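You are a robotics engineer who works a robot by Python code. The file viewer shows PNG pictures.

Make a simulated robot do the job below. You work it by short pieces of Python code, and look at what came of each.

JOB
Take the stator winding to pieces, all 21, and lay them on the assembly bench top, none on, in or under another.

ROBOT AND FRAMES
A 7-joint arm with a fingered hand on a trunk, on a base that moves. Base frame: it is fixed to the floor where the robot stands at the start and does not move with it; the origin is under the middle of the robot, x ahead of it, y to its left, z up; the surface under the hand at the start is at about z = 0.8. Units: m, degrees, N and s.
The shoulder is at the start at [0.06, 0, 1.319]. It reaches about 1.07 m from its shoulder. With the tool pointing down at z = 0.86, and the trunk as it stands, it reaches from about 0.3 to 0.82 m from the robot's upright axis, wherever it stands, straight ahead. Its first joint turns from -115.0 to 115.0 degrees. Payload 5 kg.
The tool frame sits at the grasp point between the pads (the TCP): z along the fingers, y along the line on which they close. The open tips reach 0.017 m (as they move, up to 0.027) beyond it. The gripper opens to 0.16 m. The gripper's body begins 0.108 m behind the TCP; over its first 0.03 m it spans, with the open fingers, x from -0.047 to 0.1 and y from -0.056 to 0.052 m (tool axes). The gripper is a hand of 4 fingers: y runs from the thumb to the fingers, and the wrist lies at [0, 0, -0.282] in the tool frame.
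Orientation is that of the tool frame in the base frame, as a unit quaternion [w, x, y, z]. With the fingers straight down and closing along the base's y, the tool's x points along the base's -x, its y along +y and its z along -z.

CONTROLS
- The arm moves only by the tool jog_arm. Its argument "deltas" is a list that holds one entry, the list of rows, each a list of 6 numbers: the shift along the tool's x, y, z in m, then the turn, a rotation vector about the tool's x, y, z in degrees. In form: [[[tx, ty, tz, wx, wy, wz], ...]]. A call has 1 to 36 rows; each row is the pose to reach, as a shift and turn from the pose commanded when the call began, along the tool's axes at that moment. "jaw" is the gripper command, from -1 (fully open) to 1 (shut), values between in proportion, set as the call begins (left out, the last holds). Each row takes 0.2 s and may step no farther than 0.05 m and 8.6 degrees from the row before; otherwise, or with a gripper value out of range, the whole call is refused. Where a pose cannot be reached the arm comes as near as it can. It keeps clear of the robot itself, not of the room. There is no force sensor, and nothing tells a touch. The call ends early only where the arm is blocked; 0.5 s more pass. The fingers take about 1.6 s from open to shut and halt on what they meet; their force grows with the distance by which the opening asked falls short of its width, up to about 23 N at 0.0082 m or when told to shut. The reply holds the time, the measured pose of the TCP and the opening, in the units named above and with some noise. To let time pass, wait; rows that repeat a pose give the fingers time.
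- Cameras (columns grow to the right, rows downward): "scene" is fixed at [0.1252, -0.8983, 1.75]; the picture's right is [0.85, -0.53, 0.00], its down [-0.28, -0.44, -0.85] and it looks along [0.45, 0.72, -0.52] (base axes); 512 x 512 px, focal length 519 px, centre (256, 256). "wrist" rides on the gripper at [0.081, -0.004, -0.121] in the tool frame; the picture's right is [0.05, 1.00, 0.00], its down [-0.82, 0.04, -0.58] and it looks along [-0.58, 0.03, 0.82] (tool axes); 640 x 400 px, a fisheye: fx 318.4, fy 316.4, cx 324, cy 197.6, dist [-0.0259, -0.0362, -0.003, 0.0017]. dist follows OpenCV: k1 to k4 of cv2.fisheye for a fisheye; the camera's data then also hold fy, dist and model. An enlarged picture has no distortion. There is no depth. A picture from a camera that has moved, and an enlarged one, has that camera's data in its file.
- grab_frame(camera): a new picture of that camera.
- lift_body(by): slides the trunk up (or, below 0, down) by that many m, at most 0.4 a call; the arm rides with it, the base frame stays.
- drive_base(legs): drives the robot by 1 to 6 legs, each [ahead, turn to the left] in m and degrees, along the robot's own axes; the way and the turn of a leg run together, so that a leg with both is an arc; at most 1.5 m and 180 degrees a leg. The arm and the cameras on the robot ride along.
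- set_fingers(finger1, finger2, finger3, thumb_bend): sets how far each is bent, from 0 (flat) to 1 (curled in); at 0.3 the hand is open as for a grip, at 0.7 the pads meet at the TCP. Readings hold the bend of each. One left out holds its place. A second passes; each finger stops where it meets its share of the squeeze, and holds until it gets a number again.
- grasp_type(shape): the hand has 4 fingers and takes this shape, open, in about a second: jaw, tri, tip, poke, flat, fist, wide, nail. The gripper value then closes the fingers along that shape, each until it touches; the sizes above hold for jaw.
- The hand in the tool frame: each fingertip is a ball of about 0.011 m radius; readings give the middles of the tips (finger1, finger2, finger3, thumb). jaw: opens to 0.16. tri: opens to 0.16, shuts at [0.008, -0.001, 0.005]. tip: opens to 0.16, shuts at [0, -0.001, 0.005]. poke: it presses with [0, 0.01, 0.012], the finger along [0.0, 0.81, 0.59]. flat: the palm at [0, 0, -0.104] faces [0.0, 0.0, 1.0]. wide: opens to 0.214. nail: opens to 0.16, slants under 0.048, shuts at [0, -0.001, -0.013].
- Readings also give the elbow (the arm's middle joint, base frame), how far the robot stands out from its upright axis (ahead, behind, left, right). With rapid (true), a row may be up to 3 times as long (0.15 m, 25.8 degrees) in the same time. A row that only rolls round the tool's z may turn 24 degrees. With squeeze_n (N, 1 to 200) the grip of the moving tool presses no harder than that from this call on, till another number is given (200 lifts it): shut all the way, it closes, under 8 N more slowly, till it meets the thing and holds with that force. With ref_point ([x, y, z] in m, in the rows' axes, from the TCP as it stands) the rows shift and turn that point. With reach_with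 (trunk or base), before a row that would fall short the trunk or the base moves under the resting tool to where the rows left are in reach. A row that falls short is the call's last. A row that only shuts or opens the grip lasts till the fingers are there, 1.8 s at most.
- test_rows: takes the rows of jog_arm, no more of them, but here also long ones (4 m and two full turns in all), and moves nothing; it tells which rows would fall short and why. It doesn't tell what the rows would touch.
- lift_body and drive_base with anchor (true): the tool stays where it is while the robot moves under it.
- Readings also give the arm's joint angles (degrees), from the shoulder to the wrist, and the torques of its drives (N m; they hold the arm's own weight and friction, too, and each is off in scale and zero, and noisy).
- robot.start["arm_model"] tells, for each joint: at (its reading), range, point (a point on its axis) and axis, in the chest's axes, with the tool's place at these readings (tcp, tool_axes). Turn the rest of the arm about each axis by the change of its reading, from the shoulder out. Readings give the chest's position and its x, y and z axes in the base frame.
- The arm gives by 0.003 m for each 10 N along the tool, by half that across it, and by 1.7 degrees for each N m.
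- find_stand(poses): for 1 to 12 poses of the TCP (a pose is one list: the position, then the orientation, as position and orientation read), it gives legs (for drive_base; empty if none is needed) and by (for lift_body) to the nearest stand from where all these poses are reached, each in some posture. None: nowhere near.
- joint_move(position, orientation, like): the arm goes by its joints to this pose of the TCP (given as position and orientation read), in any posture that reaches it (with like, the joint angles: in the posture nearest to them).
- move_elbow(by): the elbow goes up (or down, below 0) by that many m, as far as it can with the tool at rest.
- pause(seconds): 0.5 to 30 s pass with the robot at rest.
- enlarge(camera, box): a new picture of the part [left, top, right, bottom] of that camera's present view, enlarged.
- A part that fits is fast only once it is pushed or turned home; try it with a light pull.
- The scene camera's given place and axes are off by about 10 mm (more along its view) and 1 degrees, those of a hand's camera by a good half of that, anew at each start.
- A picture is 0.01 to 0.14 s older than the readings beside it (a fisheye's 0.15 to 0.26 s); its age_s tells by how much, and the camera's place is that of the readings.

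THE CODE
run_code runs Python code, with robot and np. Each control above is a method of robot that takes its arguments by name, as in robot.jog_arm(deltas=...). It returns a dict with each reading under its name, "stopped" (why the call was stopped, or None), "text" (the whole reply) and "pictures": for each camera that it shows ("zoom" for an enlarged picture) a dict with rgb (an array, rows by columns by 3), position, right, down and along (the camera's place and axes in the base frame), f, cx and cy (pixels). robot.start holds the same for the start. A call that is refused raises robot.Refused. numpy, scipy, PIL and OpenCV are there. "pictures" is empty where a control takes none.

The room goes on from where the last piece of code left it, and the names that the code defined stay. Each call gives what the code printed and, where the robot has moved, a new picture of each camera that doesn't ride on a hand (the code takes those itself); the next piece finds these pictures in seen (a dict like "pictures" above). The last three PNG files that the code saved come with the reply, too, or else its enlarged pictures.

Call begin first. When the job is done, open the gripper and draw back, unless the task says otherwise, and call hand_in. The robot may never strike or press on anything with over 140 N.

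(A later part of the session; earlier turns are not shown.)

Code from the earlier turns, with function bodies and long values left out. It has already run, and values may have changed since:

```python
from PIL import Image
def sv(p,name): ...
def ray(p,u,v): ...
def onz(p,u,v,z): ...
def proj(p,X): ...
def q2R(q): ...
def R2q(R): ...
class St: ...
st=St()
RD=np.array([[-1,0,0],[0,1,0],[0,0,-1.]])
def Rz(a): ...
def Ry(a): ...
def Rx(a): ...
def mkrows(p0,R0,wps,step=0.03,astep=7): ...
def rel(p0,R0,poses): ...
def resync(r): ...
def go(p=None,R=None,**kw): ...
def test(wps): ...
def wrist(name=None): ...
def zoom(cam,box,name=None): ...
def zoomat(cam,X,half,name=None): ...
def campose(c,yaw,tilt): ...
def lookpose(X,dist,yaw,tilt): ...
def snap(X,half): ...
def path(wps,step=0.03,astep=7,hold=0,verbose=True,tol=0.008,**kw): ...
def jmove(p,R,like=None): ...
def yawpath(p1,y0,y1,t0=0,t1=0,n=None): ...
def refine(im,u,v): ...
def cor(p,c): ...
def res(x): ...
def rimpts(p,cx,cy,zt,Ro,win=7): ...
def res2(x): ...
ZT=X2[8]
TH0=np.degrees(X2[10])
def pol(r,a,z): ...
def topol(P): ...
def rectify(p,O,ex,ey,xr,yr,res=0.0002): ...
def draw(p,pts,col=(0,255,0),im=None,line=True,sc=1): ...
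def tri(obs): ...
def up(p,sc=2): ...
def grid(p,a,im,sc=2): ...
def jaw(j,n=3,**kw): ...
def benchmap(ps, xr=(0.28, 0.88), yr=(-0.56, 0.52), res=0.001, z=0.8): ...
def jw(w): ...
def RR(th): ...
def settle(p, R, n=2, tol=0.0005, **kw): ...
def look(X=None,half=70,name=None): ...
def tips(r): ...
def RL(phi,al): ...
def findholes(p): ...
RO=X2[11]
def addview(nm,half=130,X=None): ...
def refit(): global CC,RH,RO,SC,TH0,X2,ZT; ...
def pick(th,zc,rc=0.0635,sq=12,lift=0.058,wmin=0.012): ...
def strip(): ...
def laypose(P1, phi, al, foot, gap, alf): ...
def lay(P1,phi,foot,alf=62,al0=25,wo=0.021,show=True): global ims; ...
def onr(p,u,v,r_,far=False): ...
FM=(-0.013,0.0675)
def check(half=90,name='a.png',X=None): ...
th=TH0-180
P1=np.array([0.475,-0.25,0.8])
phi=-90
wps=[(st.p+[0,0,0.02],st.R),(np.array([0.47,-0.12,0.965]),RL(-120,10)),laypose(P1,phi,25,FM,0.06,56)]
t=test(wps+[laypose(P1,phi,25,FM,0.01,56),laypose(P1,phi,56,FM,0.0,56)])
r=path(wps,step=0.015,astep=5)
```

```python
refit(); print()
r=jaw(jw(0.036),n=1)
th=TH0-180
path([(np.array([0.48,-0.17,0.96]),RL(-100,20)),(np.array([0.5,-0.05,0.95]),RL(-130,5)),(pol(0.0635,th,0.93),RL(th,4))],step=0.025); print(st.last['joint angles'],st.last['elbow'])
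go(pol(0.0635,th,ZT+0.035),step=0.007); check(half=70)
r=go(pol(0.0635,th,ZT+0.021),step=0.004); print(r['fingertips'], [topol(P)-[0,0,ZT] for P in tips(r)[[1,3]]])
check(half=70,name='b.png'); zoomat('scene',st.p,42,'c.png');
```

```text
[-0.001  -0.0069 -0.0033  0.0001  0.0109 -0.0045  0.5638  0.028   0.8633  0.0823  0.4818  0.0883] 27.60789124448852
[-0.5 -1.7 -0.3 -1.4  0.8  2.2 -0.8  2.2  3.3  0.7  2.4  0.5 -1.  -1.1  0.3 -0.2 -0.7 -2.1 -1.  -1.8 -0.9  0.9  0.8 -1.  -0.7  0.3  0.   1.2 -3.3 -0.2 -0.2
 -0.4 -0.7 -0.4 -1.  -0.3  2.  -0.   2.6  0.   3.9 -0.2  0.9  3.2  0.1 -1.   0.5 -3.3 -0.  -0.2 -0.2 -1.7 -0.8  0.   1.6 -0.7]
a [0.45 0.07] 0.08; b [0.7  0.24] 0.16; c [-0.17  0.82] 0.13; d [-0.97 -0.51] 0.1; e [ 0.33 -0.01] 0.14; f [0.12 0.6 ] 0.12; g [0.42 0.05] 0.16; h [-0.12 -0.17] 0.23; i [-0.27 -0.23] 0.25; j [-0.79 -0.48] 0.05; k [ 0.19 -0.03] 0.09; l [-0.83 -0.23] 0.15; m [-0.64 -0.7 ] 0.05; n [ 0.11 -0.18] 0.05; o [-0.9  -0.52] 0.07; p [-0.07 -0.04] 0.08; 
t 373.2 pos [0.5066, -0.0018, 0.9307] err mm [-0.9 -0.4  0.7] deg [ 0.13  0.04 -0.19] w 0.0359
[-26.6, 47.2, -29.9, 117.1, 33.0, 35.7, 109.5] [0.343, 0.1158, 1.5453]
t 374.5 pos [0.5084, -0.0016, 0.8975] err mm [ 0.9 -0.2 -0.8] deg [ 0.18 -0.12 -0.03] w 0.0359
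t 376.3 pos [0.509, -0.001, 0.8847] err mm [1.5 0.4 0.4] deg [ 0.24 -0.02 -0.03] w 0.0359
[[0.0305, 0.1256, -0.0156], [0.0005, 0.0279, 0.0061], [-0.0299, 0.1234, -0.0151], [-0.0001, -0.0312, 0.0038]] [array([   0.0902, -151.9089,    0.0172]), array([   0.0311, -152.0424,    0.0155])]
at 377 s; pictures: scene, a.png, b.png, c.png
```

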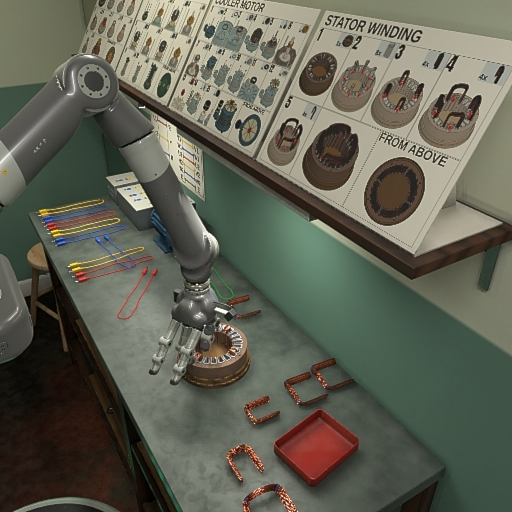

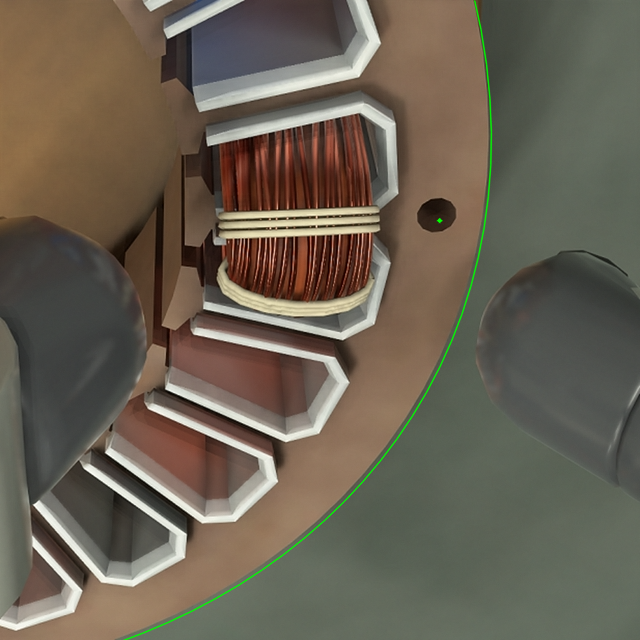

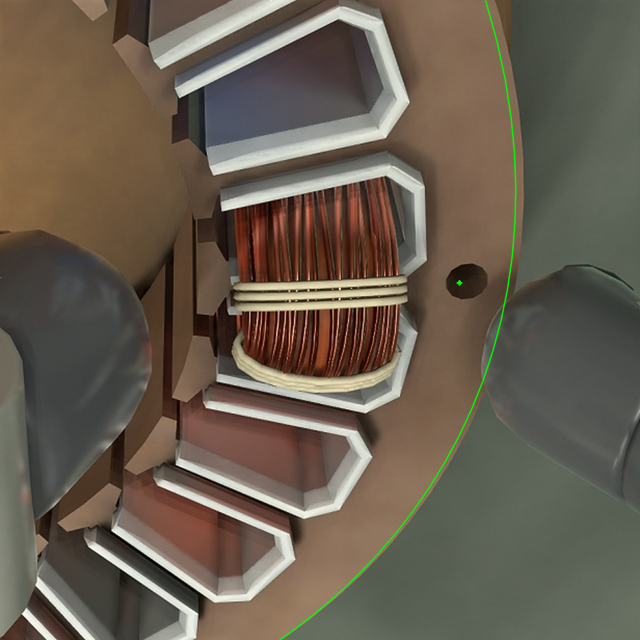

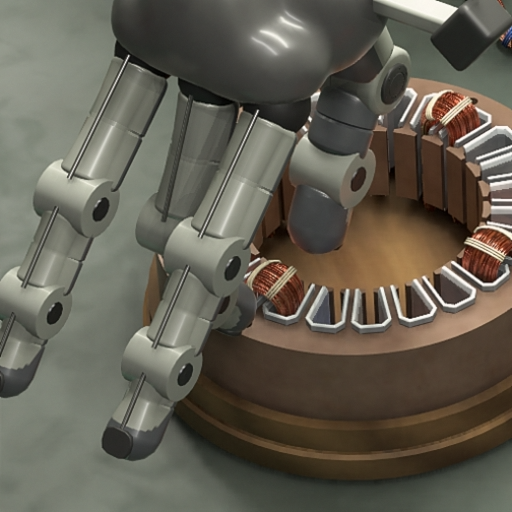

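```python
r=go(pol(0.0645,th,ZT+0.0172),step=0.002); print([topol(P)-[0,0,ZT] for P in tips(r)[[1,3]]])
r=jaw(1,n=1,squeeze_n=10); r=robot.pause(seconds=0.5); print('grip',r['position'],r['width'],[topol(P)-[0,0,ZT] for P in tips(r)[[1,3]]])
check(half=70,name='a.png')
r=go(st.p+[0,0,0.012],step=0.003); print([topol(P)-[0,0,ZT] for P in tips(r)[[1,3]]])
check(half=70,name='b.png'); zoomat('scene',st.p,42,'c.png');
```

```text
t 377.4 pos [0.5072, -0.0032, 0.8795] err mm [ 0.6 -1.3 -1. ] deg [ 0.23 -0.02 -0.19] w 0.0359
[array([   0.0929, -151.2821,    0.012 ]), array([   0.0338, -150.032 ,    0.0103])]
grip [0.5072, -0.0031, 0.8794] 0.0142 [array([   0.0807, -151.4744,    0.0109]), array([   0.0446, -151.3497,    0.0105])]
t 381.2 pos [0.5081, -0.003, 0.8911] err mm [ 1.5 -1.1 -1.4] deg [ 0.18 -0.12 -0.03] w 0.0132
[array([   0.0798, -151.222 ,    0.0226]), array([   0.0443, -149.9973,    0.0228])]
at 382 s; pictures: scene, a.png, b.png, c.png
```

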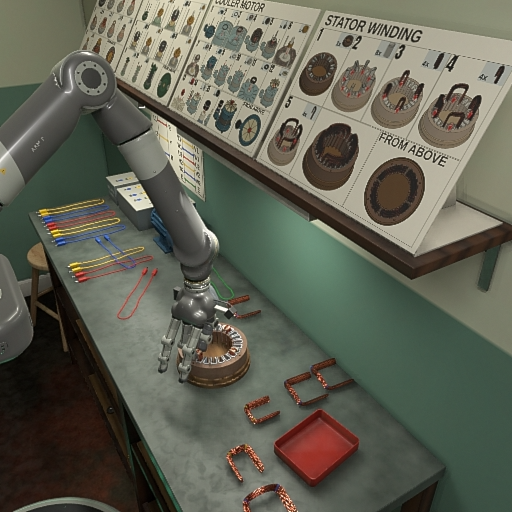

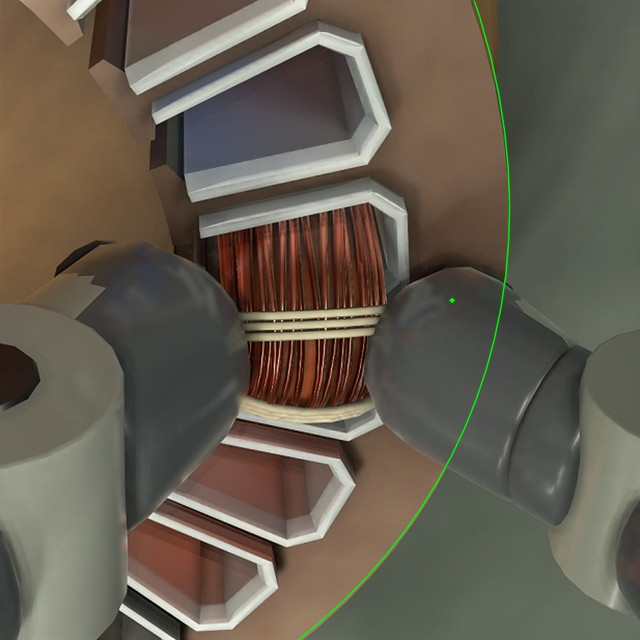

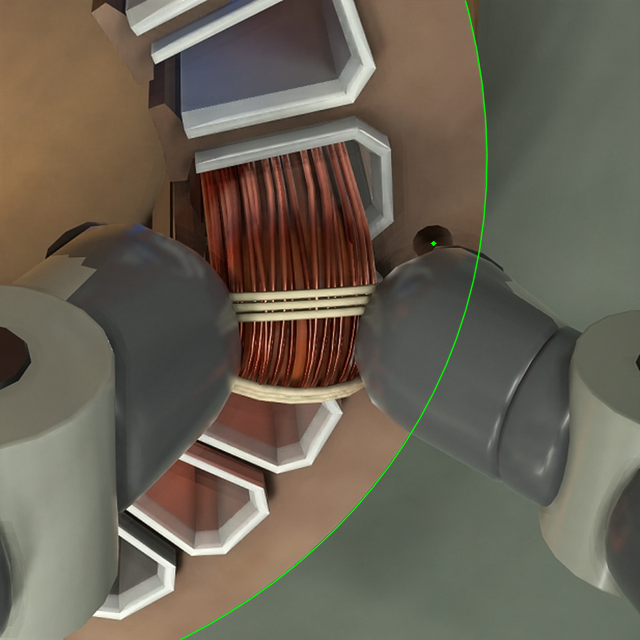

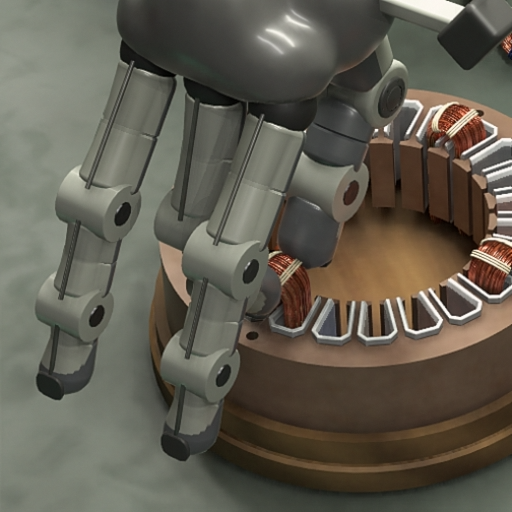

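```python
r=go(st.p+[0,0,0.046],step=0.005); robot.pause(seconds=0.5); look(st.p+[0,0,-0.03],half=120,name='b.png')
FS=(-0.014,0.058)
P1=np.array([0.385,-0.365,0.8]); phi=-90
wps=[(st.p+[0,0,0.01],st.R),(np.array([0.43,-0.12,0.95]),RL(-120,10)),laypose(P1,phi,25,FS,0.05,54)]
t=test(wps+[laypose(P1,phi,25,FS,0.01,54),laypose(P1,phi,54,FS,0.0,54)])
assert 'every row' in t['text'] and r['width']>0.01
r=path(wps,step=0.015,astep=5); print(r['joint angles'],r['elbow'])
if r['width']>0.010: lay(P1,phi,FS,alf=54)
```

```text
t 384.1 pos [0.5061, -0.0023, 0.9374] err mm [-0.5 -0.4 -1.1] deg [ 0.24 -0.02 -0.03] w 0.0132
every row is in reach
fingertips at the last pose, as now bent (base frame): [[0.415, -0.424, 0.92], [0.385, -0.379, 0.855], [0.355, -0.425, 0.919], [0.385, -0.357, 0.827]]
t 391.0 pos [0.3872, -0.3922, 0.9089] err mm [ 2.2 -0.3  0.4] deg [ 0.04 -0.05 -0.22] w 0.0001
[14.6, 51.6, -27.4, 121.6, 6.4, -3.3, 55.4] [0.3707, -0.1012, 1.5195]
at 391 s; pictures: scene, b.png
```

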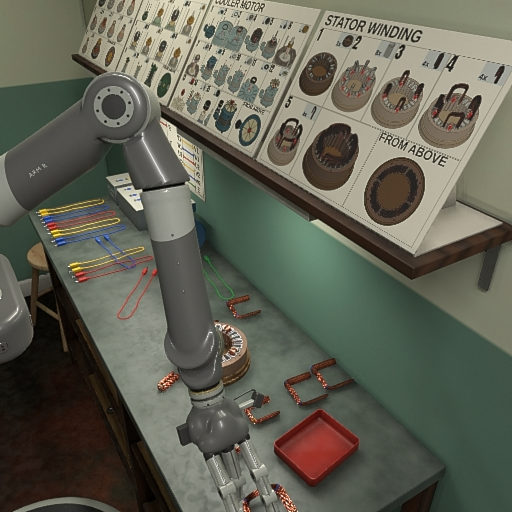

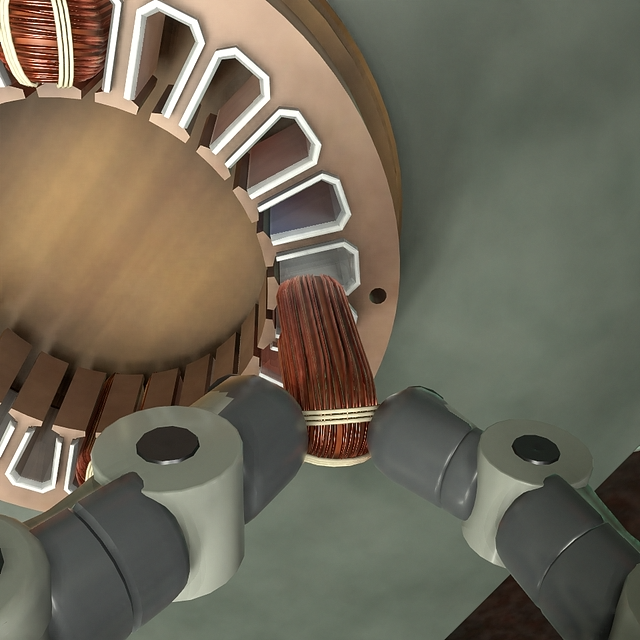

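```python
path([(st.p+[0,0.02,0.05],st.R),(np.array([0.46,-0.1,0.97]),RL(-30,0))],step=0.03)
r=jaw(-1,n=1)
p_,R_=lookpose([0.47,0.02,0.82],0.28,-90,20); path([(p_,R_)]); print(st.last['joint angles'],st.last['elbow'])
robot.pause(seconds=0.5)
p=look(np.array([0.5,0.02,0.83]),half=150); im=draw(p,[pol(RO,a,ZT) for a in range(0,361,3)]); Image.fromarray(im).save('a.png')
p2=look(np.array([0.42,0.02,0.81]),half=55,name='b.png')
zoomat('scene',[0.45,0.02,0.81],42,'c.png');
```

```text
t 393.8 pos [0.4603, -0.0998, 0.9685] err mm [ 0.3  0.2 -1.5] deg [-0.04 -0.16  0.26] w 0.0001
t 396.6 pos [0.4633, 0.0597, 0.9493] err mm [-2.3  0.7  0.7] deg [0.04 0.13 0.19] w 0.16
[35.6, 44.6, 33.2, 127.3, -15.1, 20.0, -5.3] [0.3131, -0.1535, 1.5608]
at 397 s; pictures: scene, a.png, b.png, c.png
```

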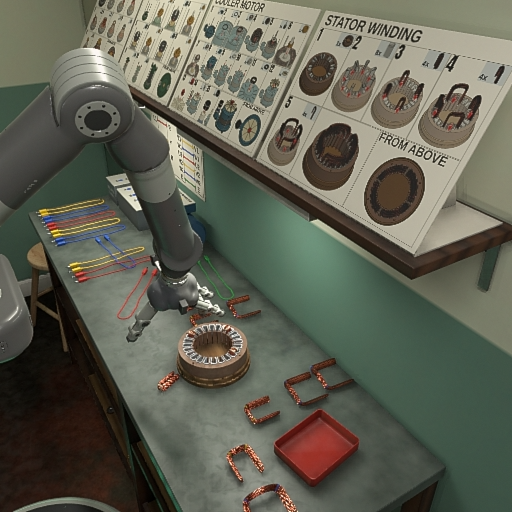

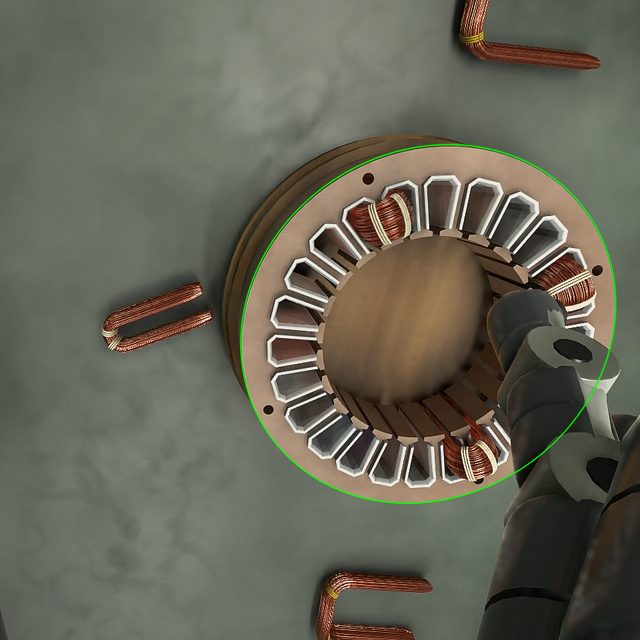

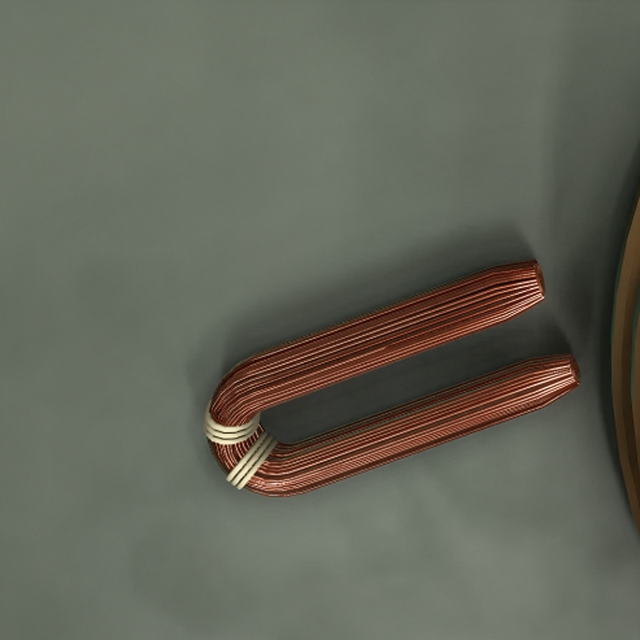

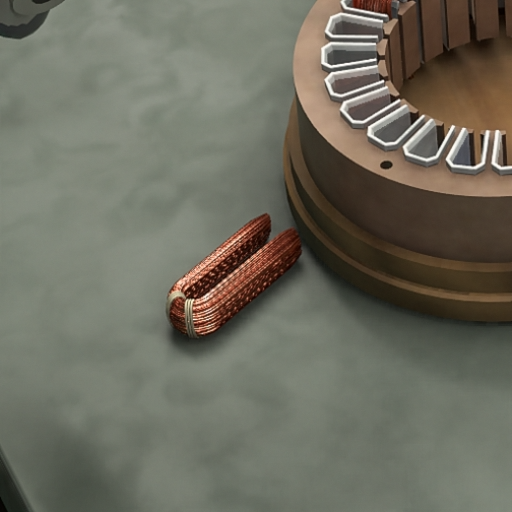

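```python
A=onz(p2,225,450,0.815); B=onz(p2,560,325,0.815); print(A,B,np.linalg.norm(B-A)); az=np.degrees(np.arctan2(*(B-A)[[1,0]])); G=A+(B-A)*0.42; print(az,G)
r=jaw(jw(0.044),n=1)
def RV(thy): return Rz(thy-90)@RD
path([(np.array([0.45,0.04,0.95]),RV(50)),(np.array([G[0],G[1],0.92]),RV(az+90))],step=0.02); print(st.last['joint angles'],st.last['elbow'])
go([G[0],G[1],0.84],step=0.01); check(half=80,name='a.png')
r=go([G[0],G[1],0.8195],step=0.004); print(tips(r))
r=jaw(1,n=1,squeeze_n=7); r=robot.pause(seconds=0.5); print(r['width'],tips(r))
r=go(st.p+[0,0,0.012],step=0.004); check(half=80,name='b.png'); zoomat('scene',st.p,42,'c.png');
```

```text
[0.4044 0.005  0.815 ] [0.4591 0.0293 0.815 ] 0.059830843268143655
23.952476230599153 [0.4274 0.0152 0.815 ]
t 404.1 pos [0.4275, 0.0154, 0.9187] err mm [ 0.1  0.2 -1.3] deg [ 0.05 -0.22  0.17] w 0.0435
[19.2, 41.2, 22.3, 133.3, -67.9, 18.8, -58.7] [0.3322, -0.0789, 1.5764]
t 406.1 pos [0.4264, 0.0148, 0.8414] err mm [-1.  -0.4  1.4] deg [ 0.02 -0.11  0.06] w 0.0435
t 408.1 pos [0.4274, 0.0137, 0.8193] err mm [-0.  -1.5 -0.2] deg [ 0.    0.   -0.05] w 0.0435
[[ 0.3503  0.1137  0.832 ]
 [ 0.414   0.0435  0.8123]
 [ 0.4051  0.1375  0.831 ]
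 [ 0.441  -0.0183  0.8152]]
0.0178 [[ 0.3565  0.0993  0.8207]
 [ 0.4198  0.0303  0.8141]
 [ 0.4116  0.1208  0.82  ]
 [ 0.4366 -0.0072  0.8161]]
t 411.3 pos [0.4285, 0.0133, 0.8322] err mm [ 1.1 -1.9  0.7] deg [0.   0.   0.17] w 0.0178
at 412 s; pictures: scene, a.png, b.png, c.png
```

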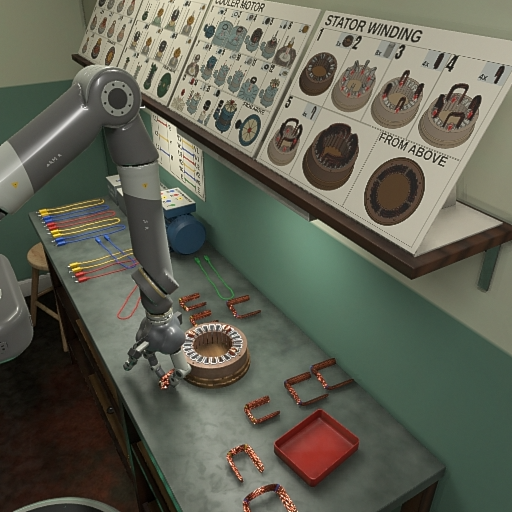

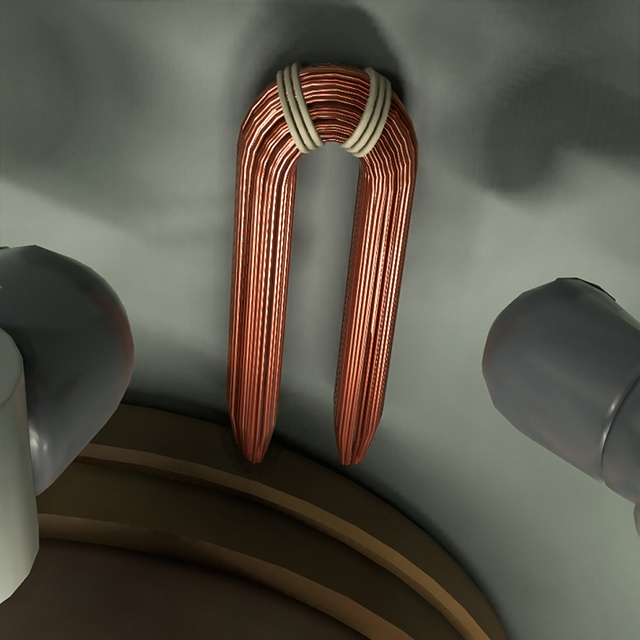

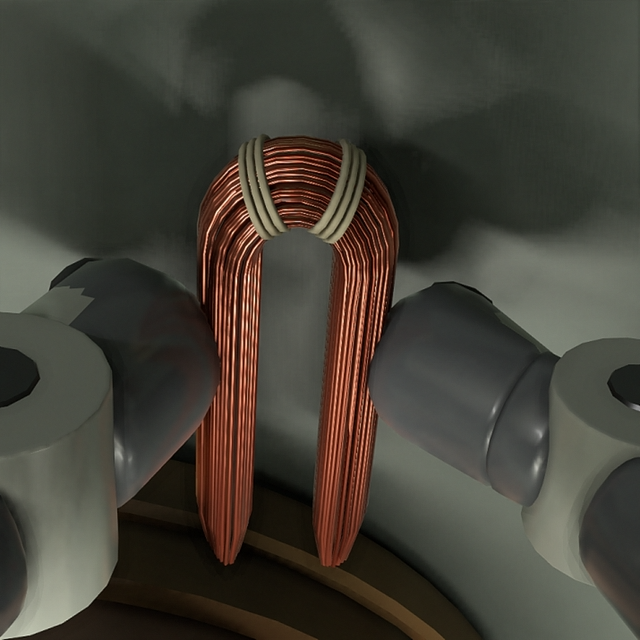

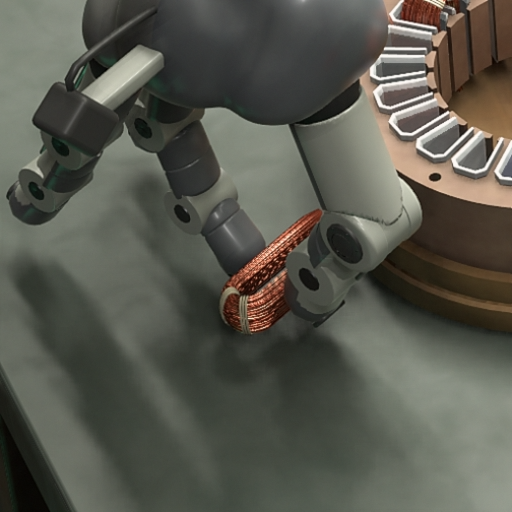

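```python
wps=[(np.array([0.39,-0.01,0.836]),RV(110)),(np.array([0.385,-0.15,0.836]),RV(90)),(np.array([0.385,-0.30,0.836]),RV(80))]
t=test(wps+[(np.array([0.385,-0.30,0.82]),RV(80))]); assert 'every row' in t['text']
r=path(wps,step=0.02,astep=5); print(r['joint angles'])
r=go([0.385,-0.30,0.820],step=0.004)
r=jaw(jw(0.038),n=2); r=go(st.p+[0,0,0.08],step=0.015); check(half=110,name='b.png',X=np.array([0.385,-0.3,0.81]));
```

```text
every row is in reach
fingertips at the last pose, as now bent (base frame): [[0.374, -0.194, 0.819], [0.389, -0.282, 0.814], [0.432, -0.211, 0.816], [0.382, -0.323, 0.816]]
t 416.1 pos [0.3847, -0.3, 0.836] err mm [-0.3  0.   0. ] deg [-0.12 -0.1   0.13] w 0.0177
[15.9, 60.3, -29.0, 116.0, -97.1, -29.9, 2.5]
t 417.2 pos [0.387, -0.2994, 0.8209] err mm [2.  0.6 0.9] deg [-0.13 -0.22  0.13] w 0.0177
t 420.4 pos [0.3852, -0.3015, 0.899] err mm [ 0.2 -1.5 -1. ] deg [-0.13 -0.22  0.13] w 0.0374
at 421 s; pictures: scene, b.png
```

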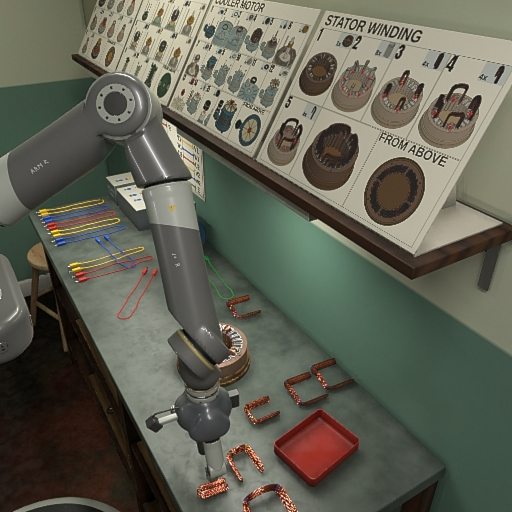

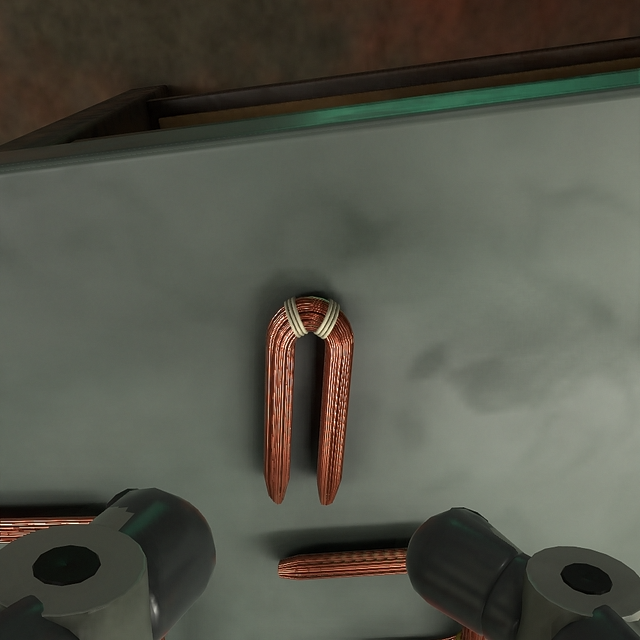

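```python
th=TH0-90
r=go(st.p+[0.04,0.03,0.05],step=0.02)
jmove([0.55,-0.08,0.96],RL(-30,0),like=[0,46,0,108,0,32,10])
robot.grasp_type(shape='nail'); r=jaw(jw(0.030),n=2); print(r['width'],r['fingertips'])
path([(pol(0.0645,th,0.92),RR(th)),(pol(0.0645,th,ZT+0.02),RR(th))],step=0.015); print(st.last['joint angles'])
r=settle(pol(0.0645,th,ZT+0.0075),RR(th),n=1,step=0.004); print([topol(P)-[0,0,ZT] for P in tips(r)[[1,3]]])
check(half=70,name='a.png',X=st.p+[0,0,0.005]); zoomat('scene',st.p,42,'c.png');
```

```text
t 422.1 pos [0.4238, -0.2693, 0.9501] err mm [-1.2  0.7  0.1] deg [-0.25 -0.21  0.13] w 0.0374
None [0.5509, -0.0791, 0.9596] [5.0, 40.7, -5.0, 112.3, -1.0, 31.4, 6.8] [0.3386, -0.0285, 1.5738]
0.0315 [[0.03, 0.125, -0.015], [0.0, 0.0246, -0.0116], [-0.0302, 0.1253, -0.0154], [-0.0001, -0.0293, -0.0129]]
t 432.2 pos [0.5939, -0.0289, 0.8832] err mm [ 0.2  0.3 -0.1] deg [ 0.14 -0.08 -0.17] w 0.0315
[-5.5, 54.0, -10.8, 101.9, 13.0, 30.1, 35.2]
pos [0.593, -0.0274, 0.87] err mm [-0.7  1.8 -0.8] deg [ 0.17 -0.2  -0.17] w 0.0315
[array([  0.0872, -62.3411,   0.0182]), array([  0.035 , -63.1566,   0.0193])]
at 434 s; pictures: scene, a.png, c.png
```

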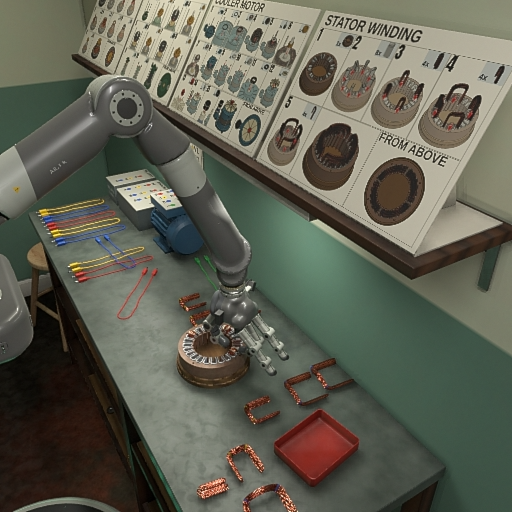

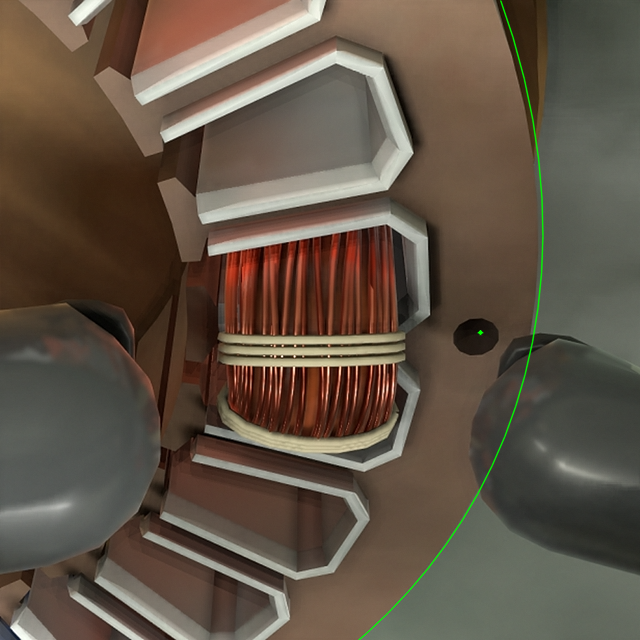

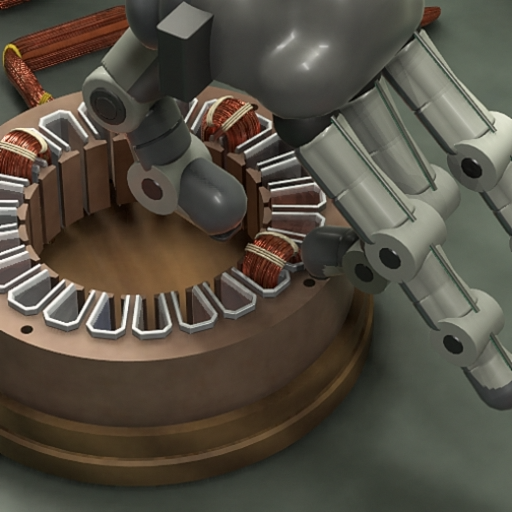

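```python
def tp(r): return [np.round((topol(P)-[0,0,ZT])*[1000,1,1000],1) for P in tips(r)[[1,3]]]
r=go(st.p+[0,0,-0.0025],step=0.002); print(tp(r))
r=jaw(1,n=1,squeeze_n=6); r=robot.pause(seconds=0.5); print(r['time'],r['width'],tp(r),r['fingertips'])
ims=[look(st.p+[0,0,0.003],half=60)['rgb']]
r=go(st.p+[0,0,0.028],step=0.004); print(tp(r))
for i in range(3):
    r=robot.pause(seconds=0.5 if i==0 else 2.5); print(r['width'],tp(r)); ims.append(look(st.p+[0,0,0.003],half=60)['rgb'])
Image.fromarray(np.vstack([np.hstack(ims[:2]),np.hstack(ims[2:])])).save('a.png'); zoomat('scene',st.p,42,'c.png');
```

```text
t 435.0 pos [0.5952, -0.0281, 0.8681] err mm [1.5 0.3 0.8] deg [ 0.17 -0.2  -0.17] w 0.0315
[array([ 88.9, -61.3,  16.3]), array([ 36.7, -60.6,  17.4])]
437.2 0.0097 [array([ 77.6, -61.1,  17.4]), array([ 44.1, -59.4,  18.8])] [[0.0299, 0.1039, -0.0003], [0.0001, 0.0131, -0.0125], [-0.0306, 0.1044, 0.0006], [0.0006, -0.0204, -0.0139]]
t 439.1 pos [0.5934, -0.0287, 0.8967] err mm [-0.3 -0.3  1.4] deg [ 0.17 -0.2  -0.17] w 0.0086
[array([ 77.1, -62.4,  45.9]), array([ 43.9, -61.9,  46.6])]
0.0086 [array([ 77. , -62.5,  46. ]), array([ 43.8, -62. ,  46.7])]
0.0086 [array([ 77. , -62.5,  46. ]), array([ 43.8, -62. ,  46.7])]
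0.0086 [array([ 77. , -62.5,  46. ]), array([ 43.8, -62. ,  46.7])]
at 445 s; pictures: scene, a.png, c.png
```

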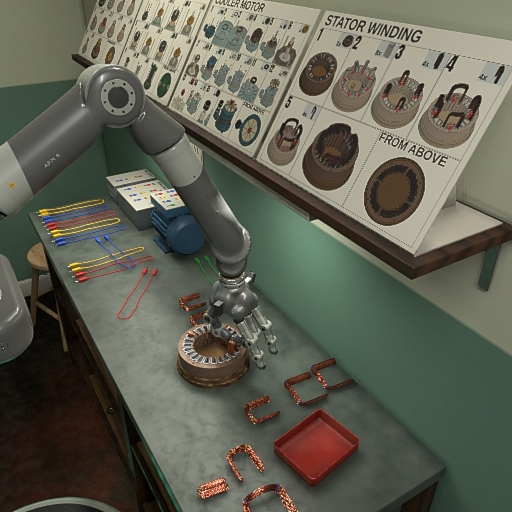

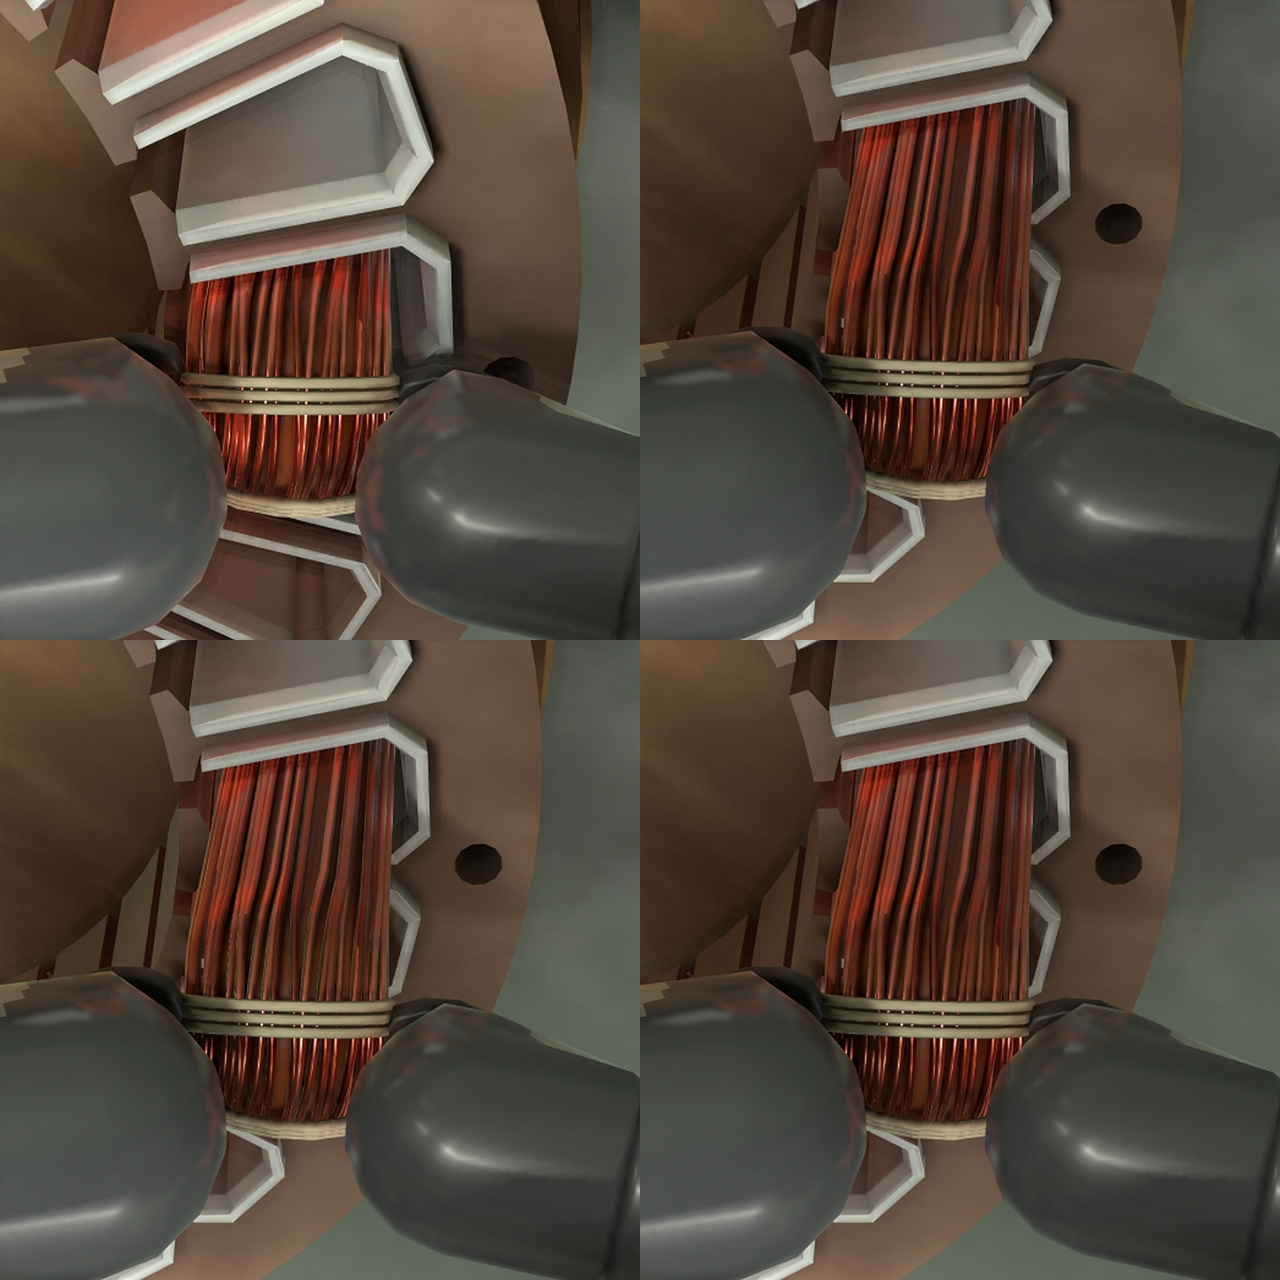

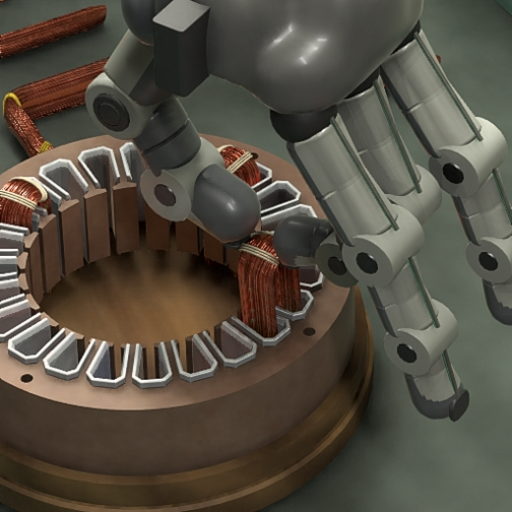

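```python
def lay(P1,phi,foot,alf=62,al0=25,wo=0.021,wo2=0.036,wmin=0.004):
    global ims
    r=path([laypose(P1,phi,al0,foot,0.012,alf)],step=0.012,astep=4,verbose=False)
    r=path([laypose(P1,phi,a,foot,0.007,alf) for a in np.linspace(al0,alf,5)[1:]],step=0.01,astep=4); print(r['joint angles'],r['elbow'])
    r=path([laypose(P1,phi,alf,foot,0.0,alf)],step=0.003)
    ims=[]; strip()
    r=jaw(jw(wo),n=3); strip()
    r=jaw(jw(wo2),n=1); strip()
    e=Rz(phi)@np.array([1,0,0])
    go(st.p-e*0.012+[0,0,0.002],step=0.006,verbose=False); r=go(st.p+[0,0,0.07],step=0.015); strip()
    Image.fromarray(np.hstack(ims)).save('a.png'); zoomat('scene',np.array([P1[0],P1[1],0.81])+e*0.05,55,'c.png')
FS=(-0.013,0.052)
P1=np.array([0.475,-0.135,0.8]); phi=-90
r=go(st.p+[0,0,0.030],step=0.005); robot.pause(seconds=0.5); look(st.p+[0,0,-0.03],half=120,name='b.png')
wps=[(np.array([0.58,-0.095,0.927]),RL(-75,0)),(np.array([0.54,-0.13,0.90]),RL(-90,5)),laypose(P1,phi,15,FS,0.025,50)]
t=test(wps+[laypose(P1,phi,25,FS,0.01,50),laypose(P1,phi,50,FS,0.0,50)])
assert 'every row' in t['text'] and r['width']>0.004
r=path(wps,step=0.012,astep=4); print(r['joint angles'],r['elbow'])
p_,R_=laypose(P1,phi,50,FS,0.0,50)
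for q in [(0,-0.066,-0.059),(0.047,-0.056,-0.108),(0.047,-0.057,-0.167),(0.1,0,-0.12),(0,0,-0.282)]: print(q,topol(p_+R_@q))
```

```text
t 446.2 pos [0.5938, -0.0287, 0.9258] err mm [ 0.1 -0.3  0.5] deg [ 0.17 -0.2  -0.17] w 0.0086
every row is in reach
fingertips at the last pose, as now bent (base frame): [[0.505, -0.199, 0.913], [0.475, -0.134, 0.861], [0.445, -0.2, 0.914], [0.475, -0.112, 0.836]]
t 450.7 pos [0.4747, -0.1651, 0.8798] err mm [-0.3  0.5  1.2] deg [-0.06  0.01  0.11] w 0.0086
[-10.1, 52.5, -24.4, 121.1, 25.8, 10.1, 54.3] [0.3858, 0.0421, 1.5145]
(0, -0.066, -0.059) [   0.1165 -139.678     0.8307]
(0.047, -0.056, -0.108) [   0.0609 -133.3643    0.8699]
(0.047, -0.057, -0.167) [  0.0418 177.8379   0.9071]
(0.1, 0, -0.12) [  0.0719 -81.0464   0.9205]
(0, 0, -0.282) [  0.1034 149.1539   1.0246]
at 451 s; pictures: scene, b.png
```

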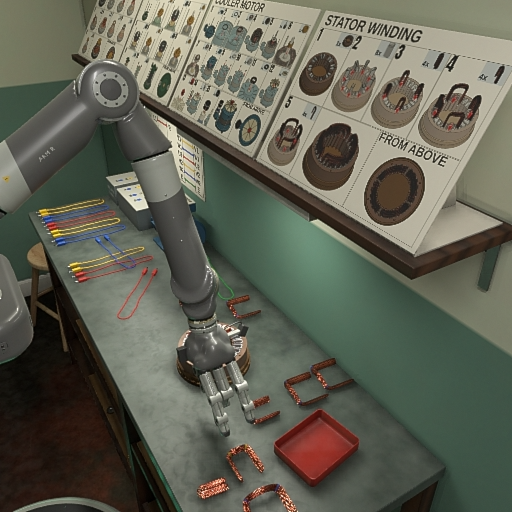

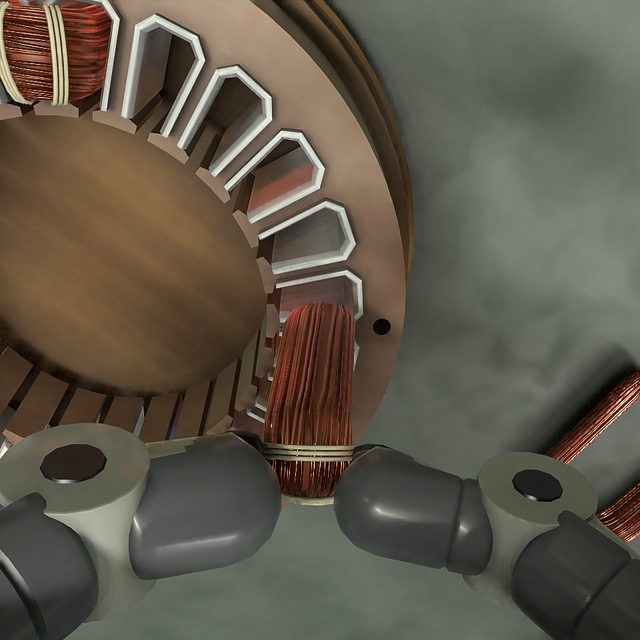

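```python
P1=np.array([0.415,-0.145,0.8])
t=test([laypose(P1,phi,20,FS,0.02,50),laypose(P1,phi,50,FS,0.0,50)]); assert 'every row' in t['text']
path([laypose(P1,phi,20,FS,0.02,50)],step=0.012,astep=4)
lay(P1,phi,FS,alf=50,wo=0.018,wo2=0.028)
```

```text
every row is in reach
fingertips at the last pose, as now bent (base frame): [[0.445, -0.209, 0.913], [0.415, -0.144, 0.861], [0.385, -0.21, 0.914], [0.415, -0.122, 0.836]]
t 452.3 pos [0.414, -0.1695, 0.8733] err mm [-1.   1.4 -0. ] deg [-0.04  0.04  0.23] w 0.0086
t 455.1 pos [0.4141, -0.1466, 0.8516] err mm [-0.9 -1.6  1.2] deg [ 0.1   0.1  -0.05] w 0.0086
[-64.4, 90.4, -46.9, 121.0, 40.3, 23.1, 79.5] [0.2528, 0.3362, 1.2762]
t 455.9 pos [0.4152, -0.1464, 0.8426] err mm [ 0.2 -1.4 -0.8] deg [ 0.1   0.1  -0.05] w 0.0086
t 462.5 pos [0.4142, -0.1337, 0.9147] err mm [-0.8 -0.7 -0.7] deg [0.1  0.05 0.1 ] w 0.0277
at 463 s; pictures: scene, a.png, c.png
```

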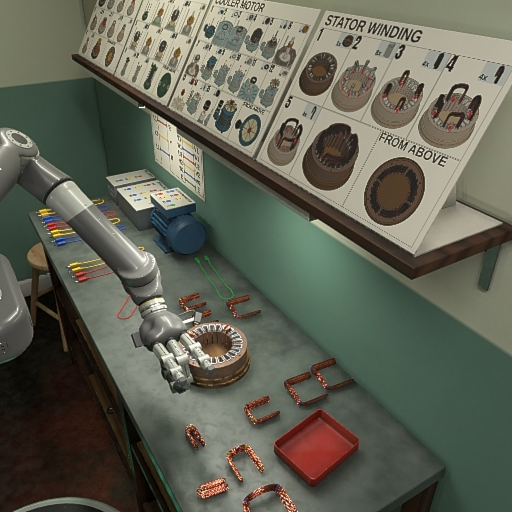

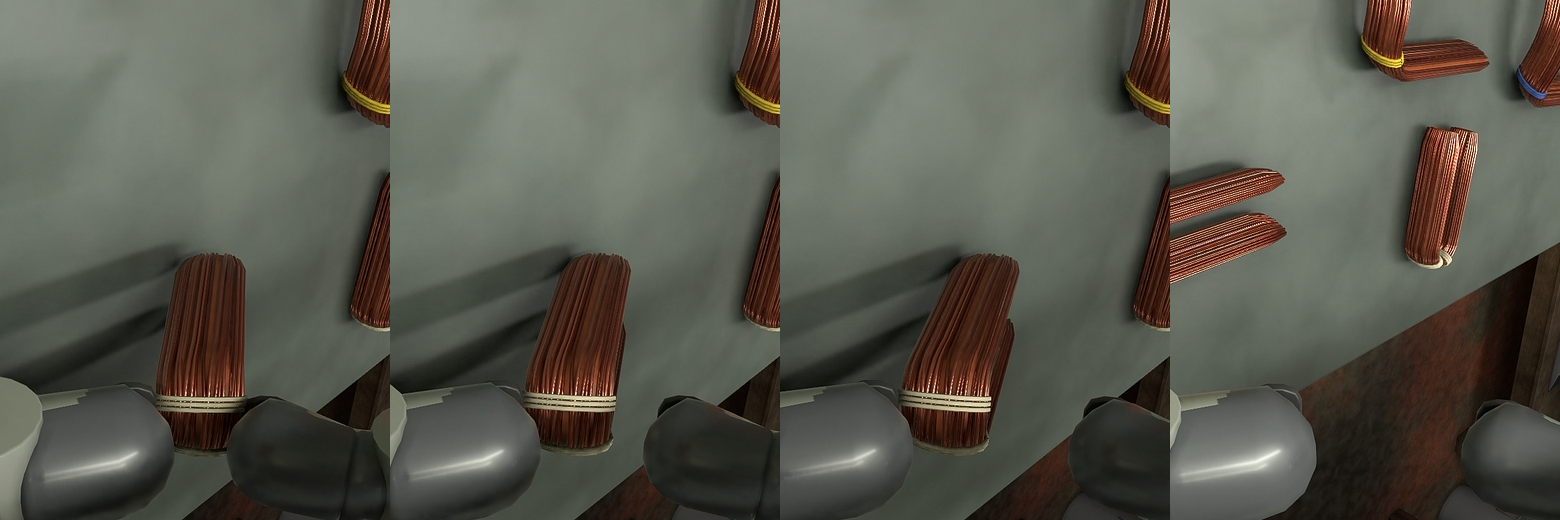

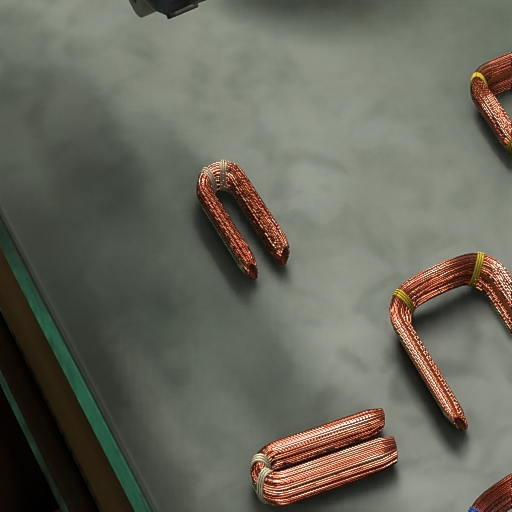

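```python
def nailpick(th,zt=0.0050,rc=0.0665,sq=6,lift=0.058):
    go(pol(rc,th,ZT+0.02),RR(th),step=0.01,verbose=False)
    r=settle(pol(rc,th,ZT+0.0085),RR(th),n=1,step=0.004)
    dz=tips(r)[1][2]-(ZT+0.0163); r=go(st.p-[0,0,dz],step=0.002); print(tp(r))
    r=jaw(1,n=1,squeeze_n=sq); r=robot.pause(seconds=0.5); print('grip',r['width'],tp(r))
    a=look(st.p+[0,0,0.003],half=60)['rgb']
    r=go(st.p+[0,0,0.028],step=0.004); robot.pause(seconds=0.5); print(tp(r)); b=look(st.p+[0,0,0.003],half=60)['rgb']
    Image.fromarray(np.hstack([a,b])).save('b.png'); return r
th=TH0
r=jaw(jw(0.030),n=1)
path([(np.array([0.45,-0.1,0.95]),RL(-80,15)),(np.array([0.55,0.0,0.95]),RL(-20,0)),(pol(0.0665,th,0.91),RR(th))],step=0.025); print(st.last['joint angles'],st.last['elbow'])
r=nailpick(th)
```

```text
t 468.2 pos [0.6241, 0.0585, 0.9082] err mm [ 1.4 -0.3 -1.8] deg [0.12 0.2  0.29] w 0.0282
[-5.0, 52.8, 1.2, 96.4, -11.0, 35.9, -29.8] [0.3896, 0.0292, 1.5085]
pos [0.623, 0.0587, 0.8719] err mm [ 0.3 -0.1  0.1] deg [-0.04  0.16  0.03] w 0.0282
t 471.6 pos [0.623, 0.0578, 0.8686] err mm [ 0.8 -0.5 -0.2] deg [ 0.16  0.04 -0.03] w 0.0282
[array([91.5, 27.1, 16.2]), array([39.4, 25.7, 18.4])]
grip 0.0087 [array([80.1, 27. , 17.3]), array([46.4, 26.3, 19. ])]
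t 475.7 pos [0.6218, 0.0582, 0.8978] err mm [-0.4 -0.1  1. ] deg [0.16 0.04 0.13] w 0.0086
[array([79.3, 27.6, 46.4]), array([45.6, 27.4, 48.1])]
at 476 s; pictures: scene, b.png
```

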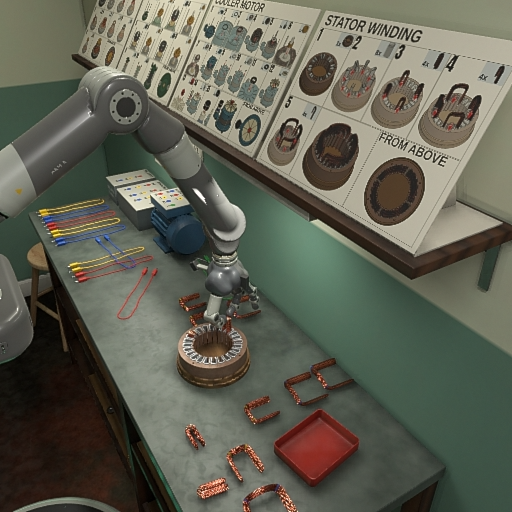

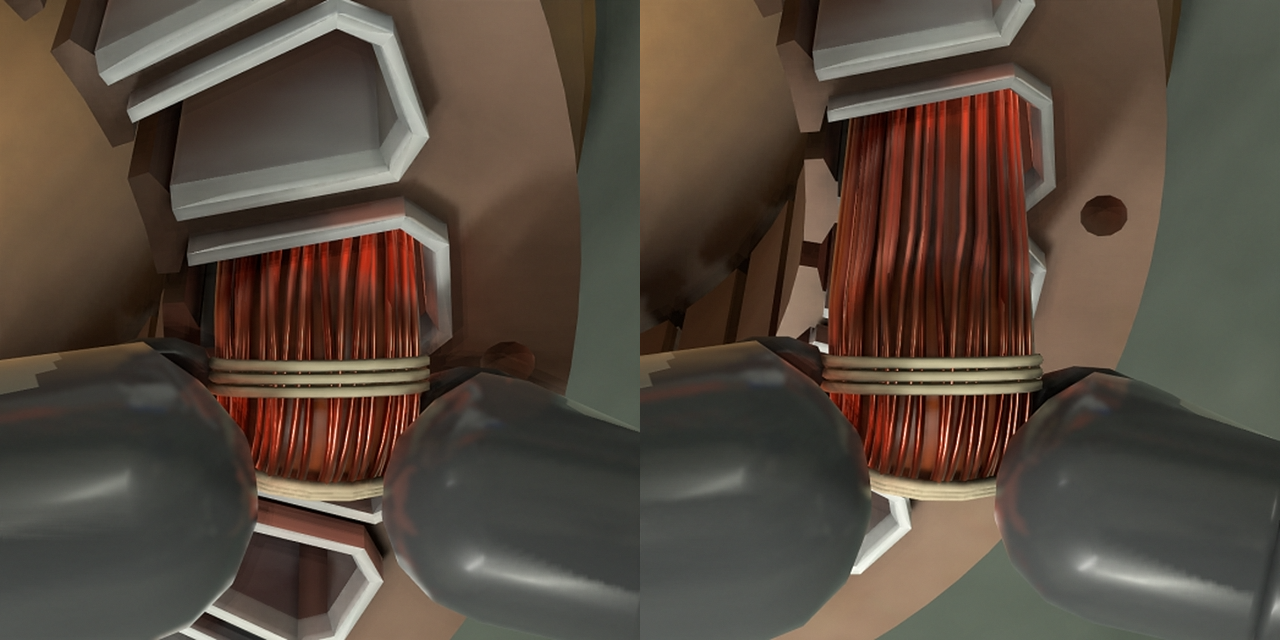

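```python
P1=np.array([0.615,0.365,0.8]); phi=0
r=go(st.p+[0,0,0.030],step=0.005)
wps=[(np.array([0.62,0.14,0.927]),RL(15,0)),(np.array([0.63,0.2,0.90]),RL(0,5)),(np.array([0.64,0.32,0.895]),RL(0,10)),laypose(P1,phi,20,FS,0.025,50)]
t=test(wps+[laypose(P1,phi,25,FS,0.01,50),laypose(P1,phi,50,FS,0.0,50)])
assert 'every row' in t['text'] and r['width']>0.004
r=path(wps,step=0.012,astep=4); print(r['joint angles'],r['elbow'])
assert r['width']>0.004
lay(P1,phi,FS,alf=50,wo=0.018,wo2=0.028)
```

```text
t 477.6 pos [0.6227, 0.0586, 0.9254] err mm [ 0.5  0.3 -1.4] deg [0.   0.   0.13] w 0.0086
every row is in reach
fingertips at the last pose, as now bent (base frame): [[0.679, 0.395, 0.912], [0.615, 0.365, 0.862], [0.679, 0.335, 0.912], [0.592, 0.365, 0.836]]
t 483.9 pos [0.6413, 0.3656, 0.8779] err mm [ 0.4  0.6 -0.4] deg [ 0.23 -0.11  0.12] w 0.008
[-49.5, 63.7, -18.0, 85.2, 3.6, 20.0, 30.5] [0.3065, 0.2717, 1.4418]
t 486.7 pos [0.6169, 0.3643, 0.8495] err mm [ 1.9 -0.7 -0.9] deg [ 0.25 -0.12  0.03] w 0.0083
[-84.7, 84.8, -44.6, 98.6, 31.8, -12.5, 57.6] [0.1234, 0.3853, 1.312]
t 487.6 pos [0.615, 0.3658, 0.8428] err mm [ 0.   0.8 -0.6] deg [ 0.07 -0.09  0.03] w 0.0082
t 494.1 pos [0.6022, 0.3667, 0.9169] err mm [-0.8  1.7  1.5] deg [ 0.07 -0.09  0.03] w 0.0282
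at 495 s; pictures: scene, a.png, c.png
```

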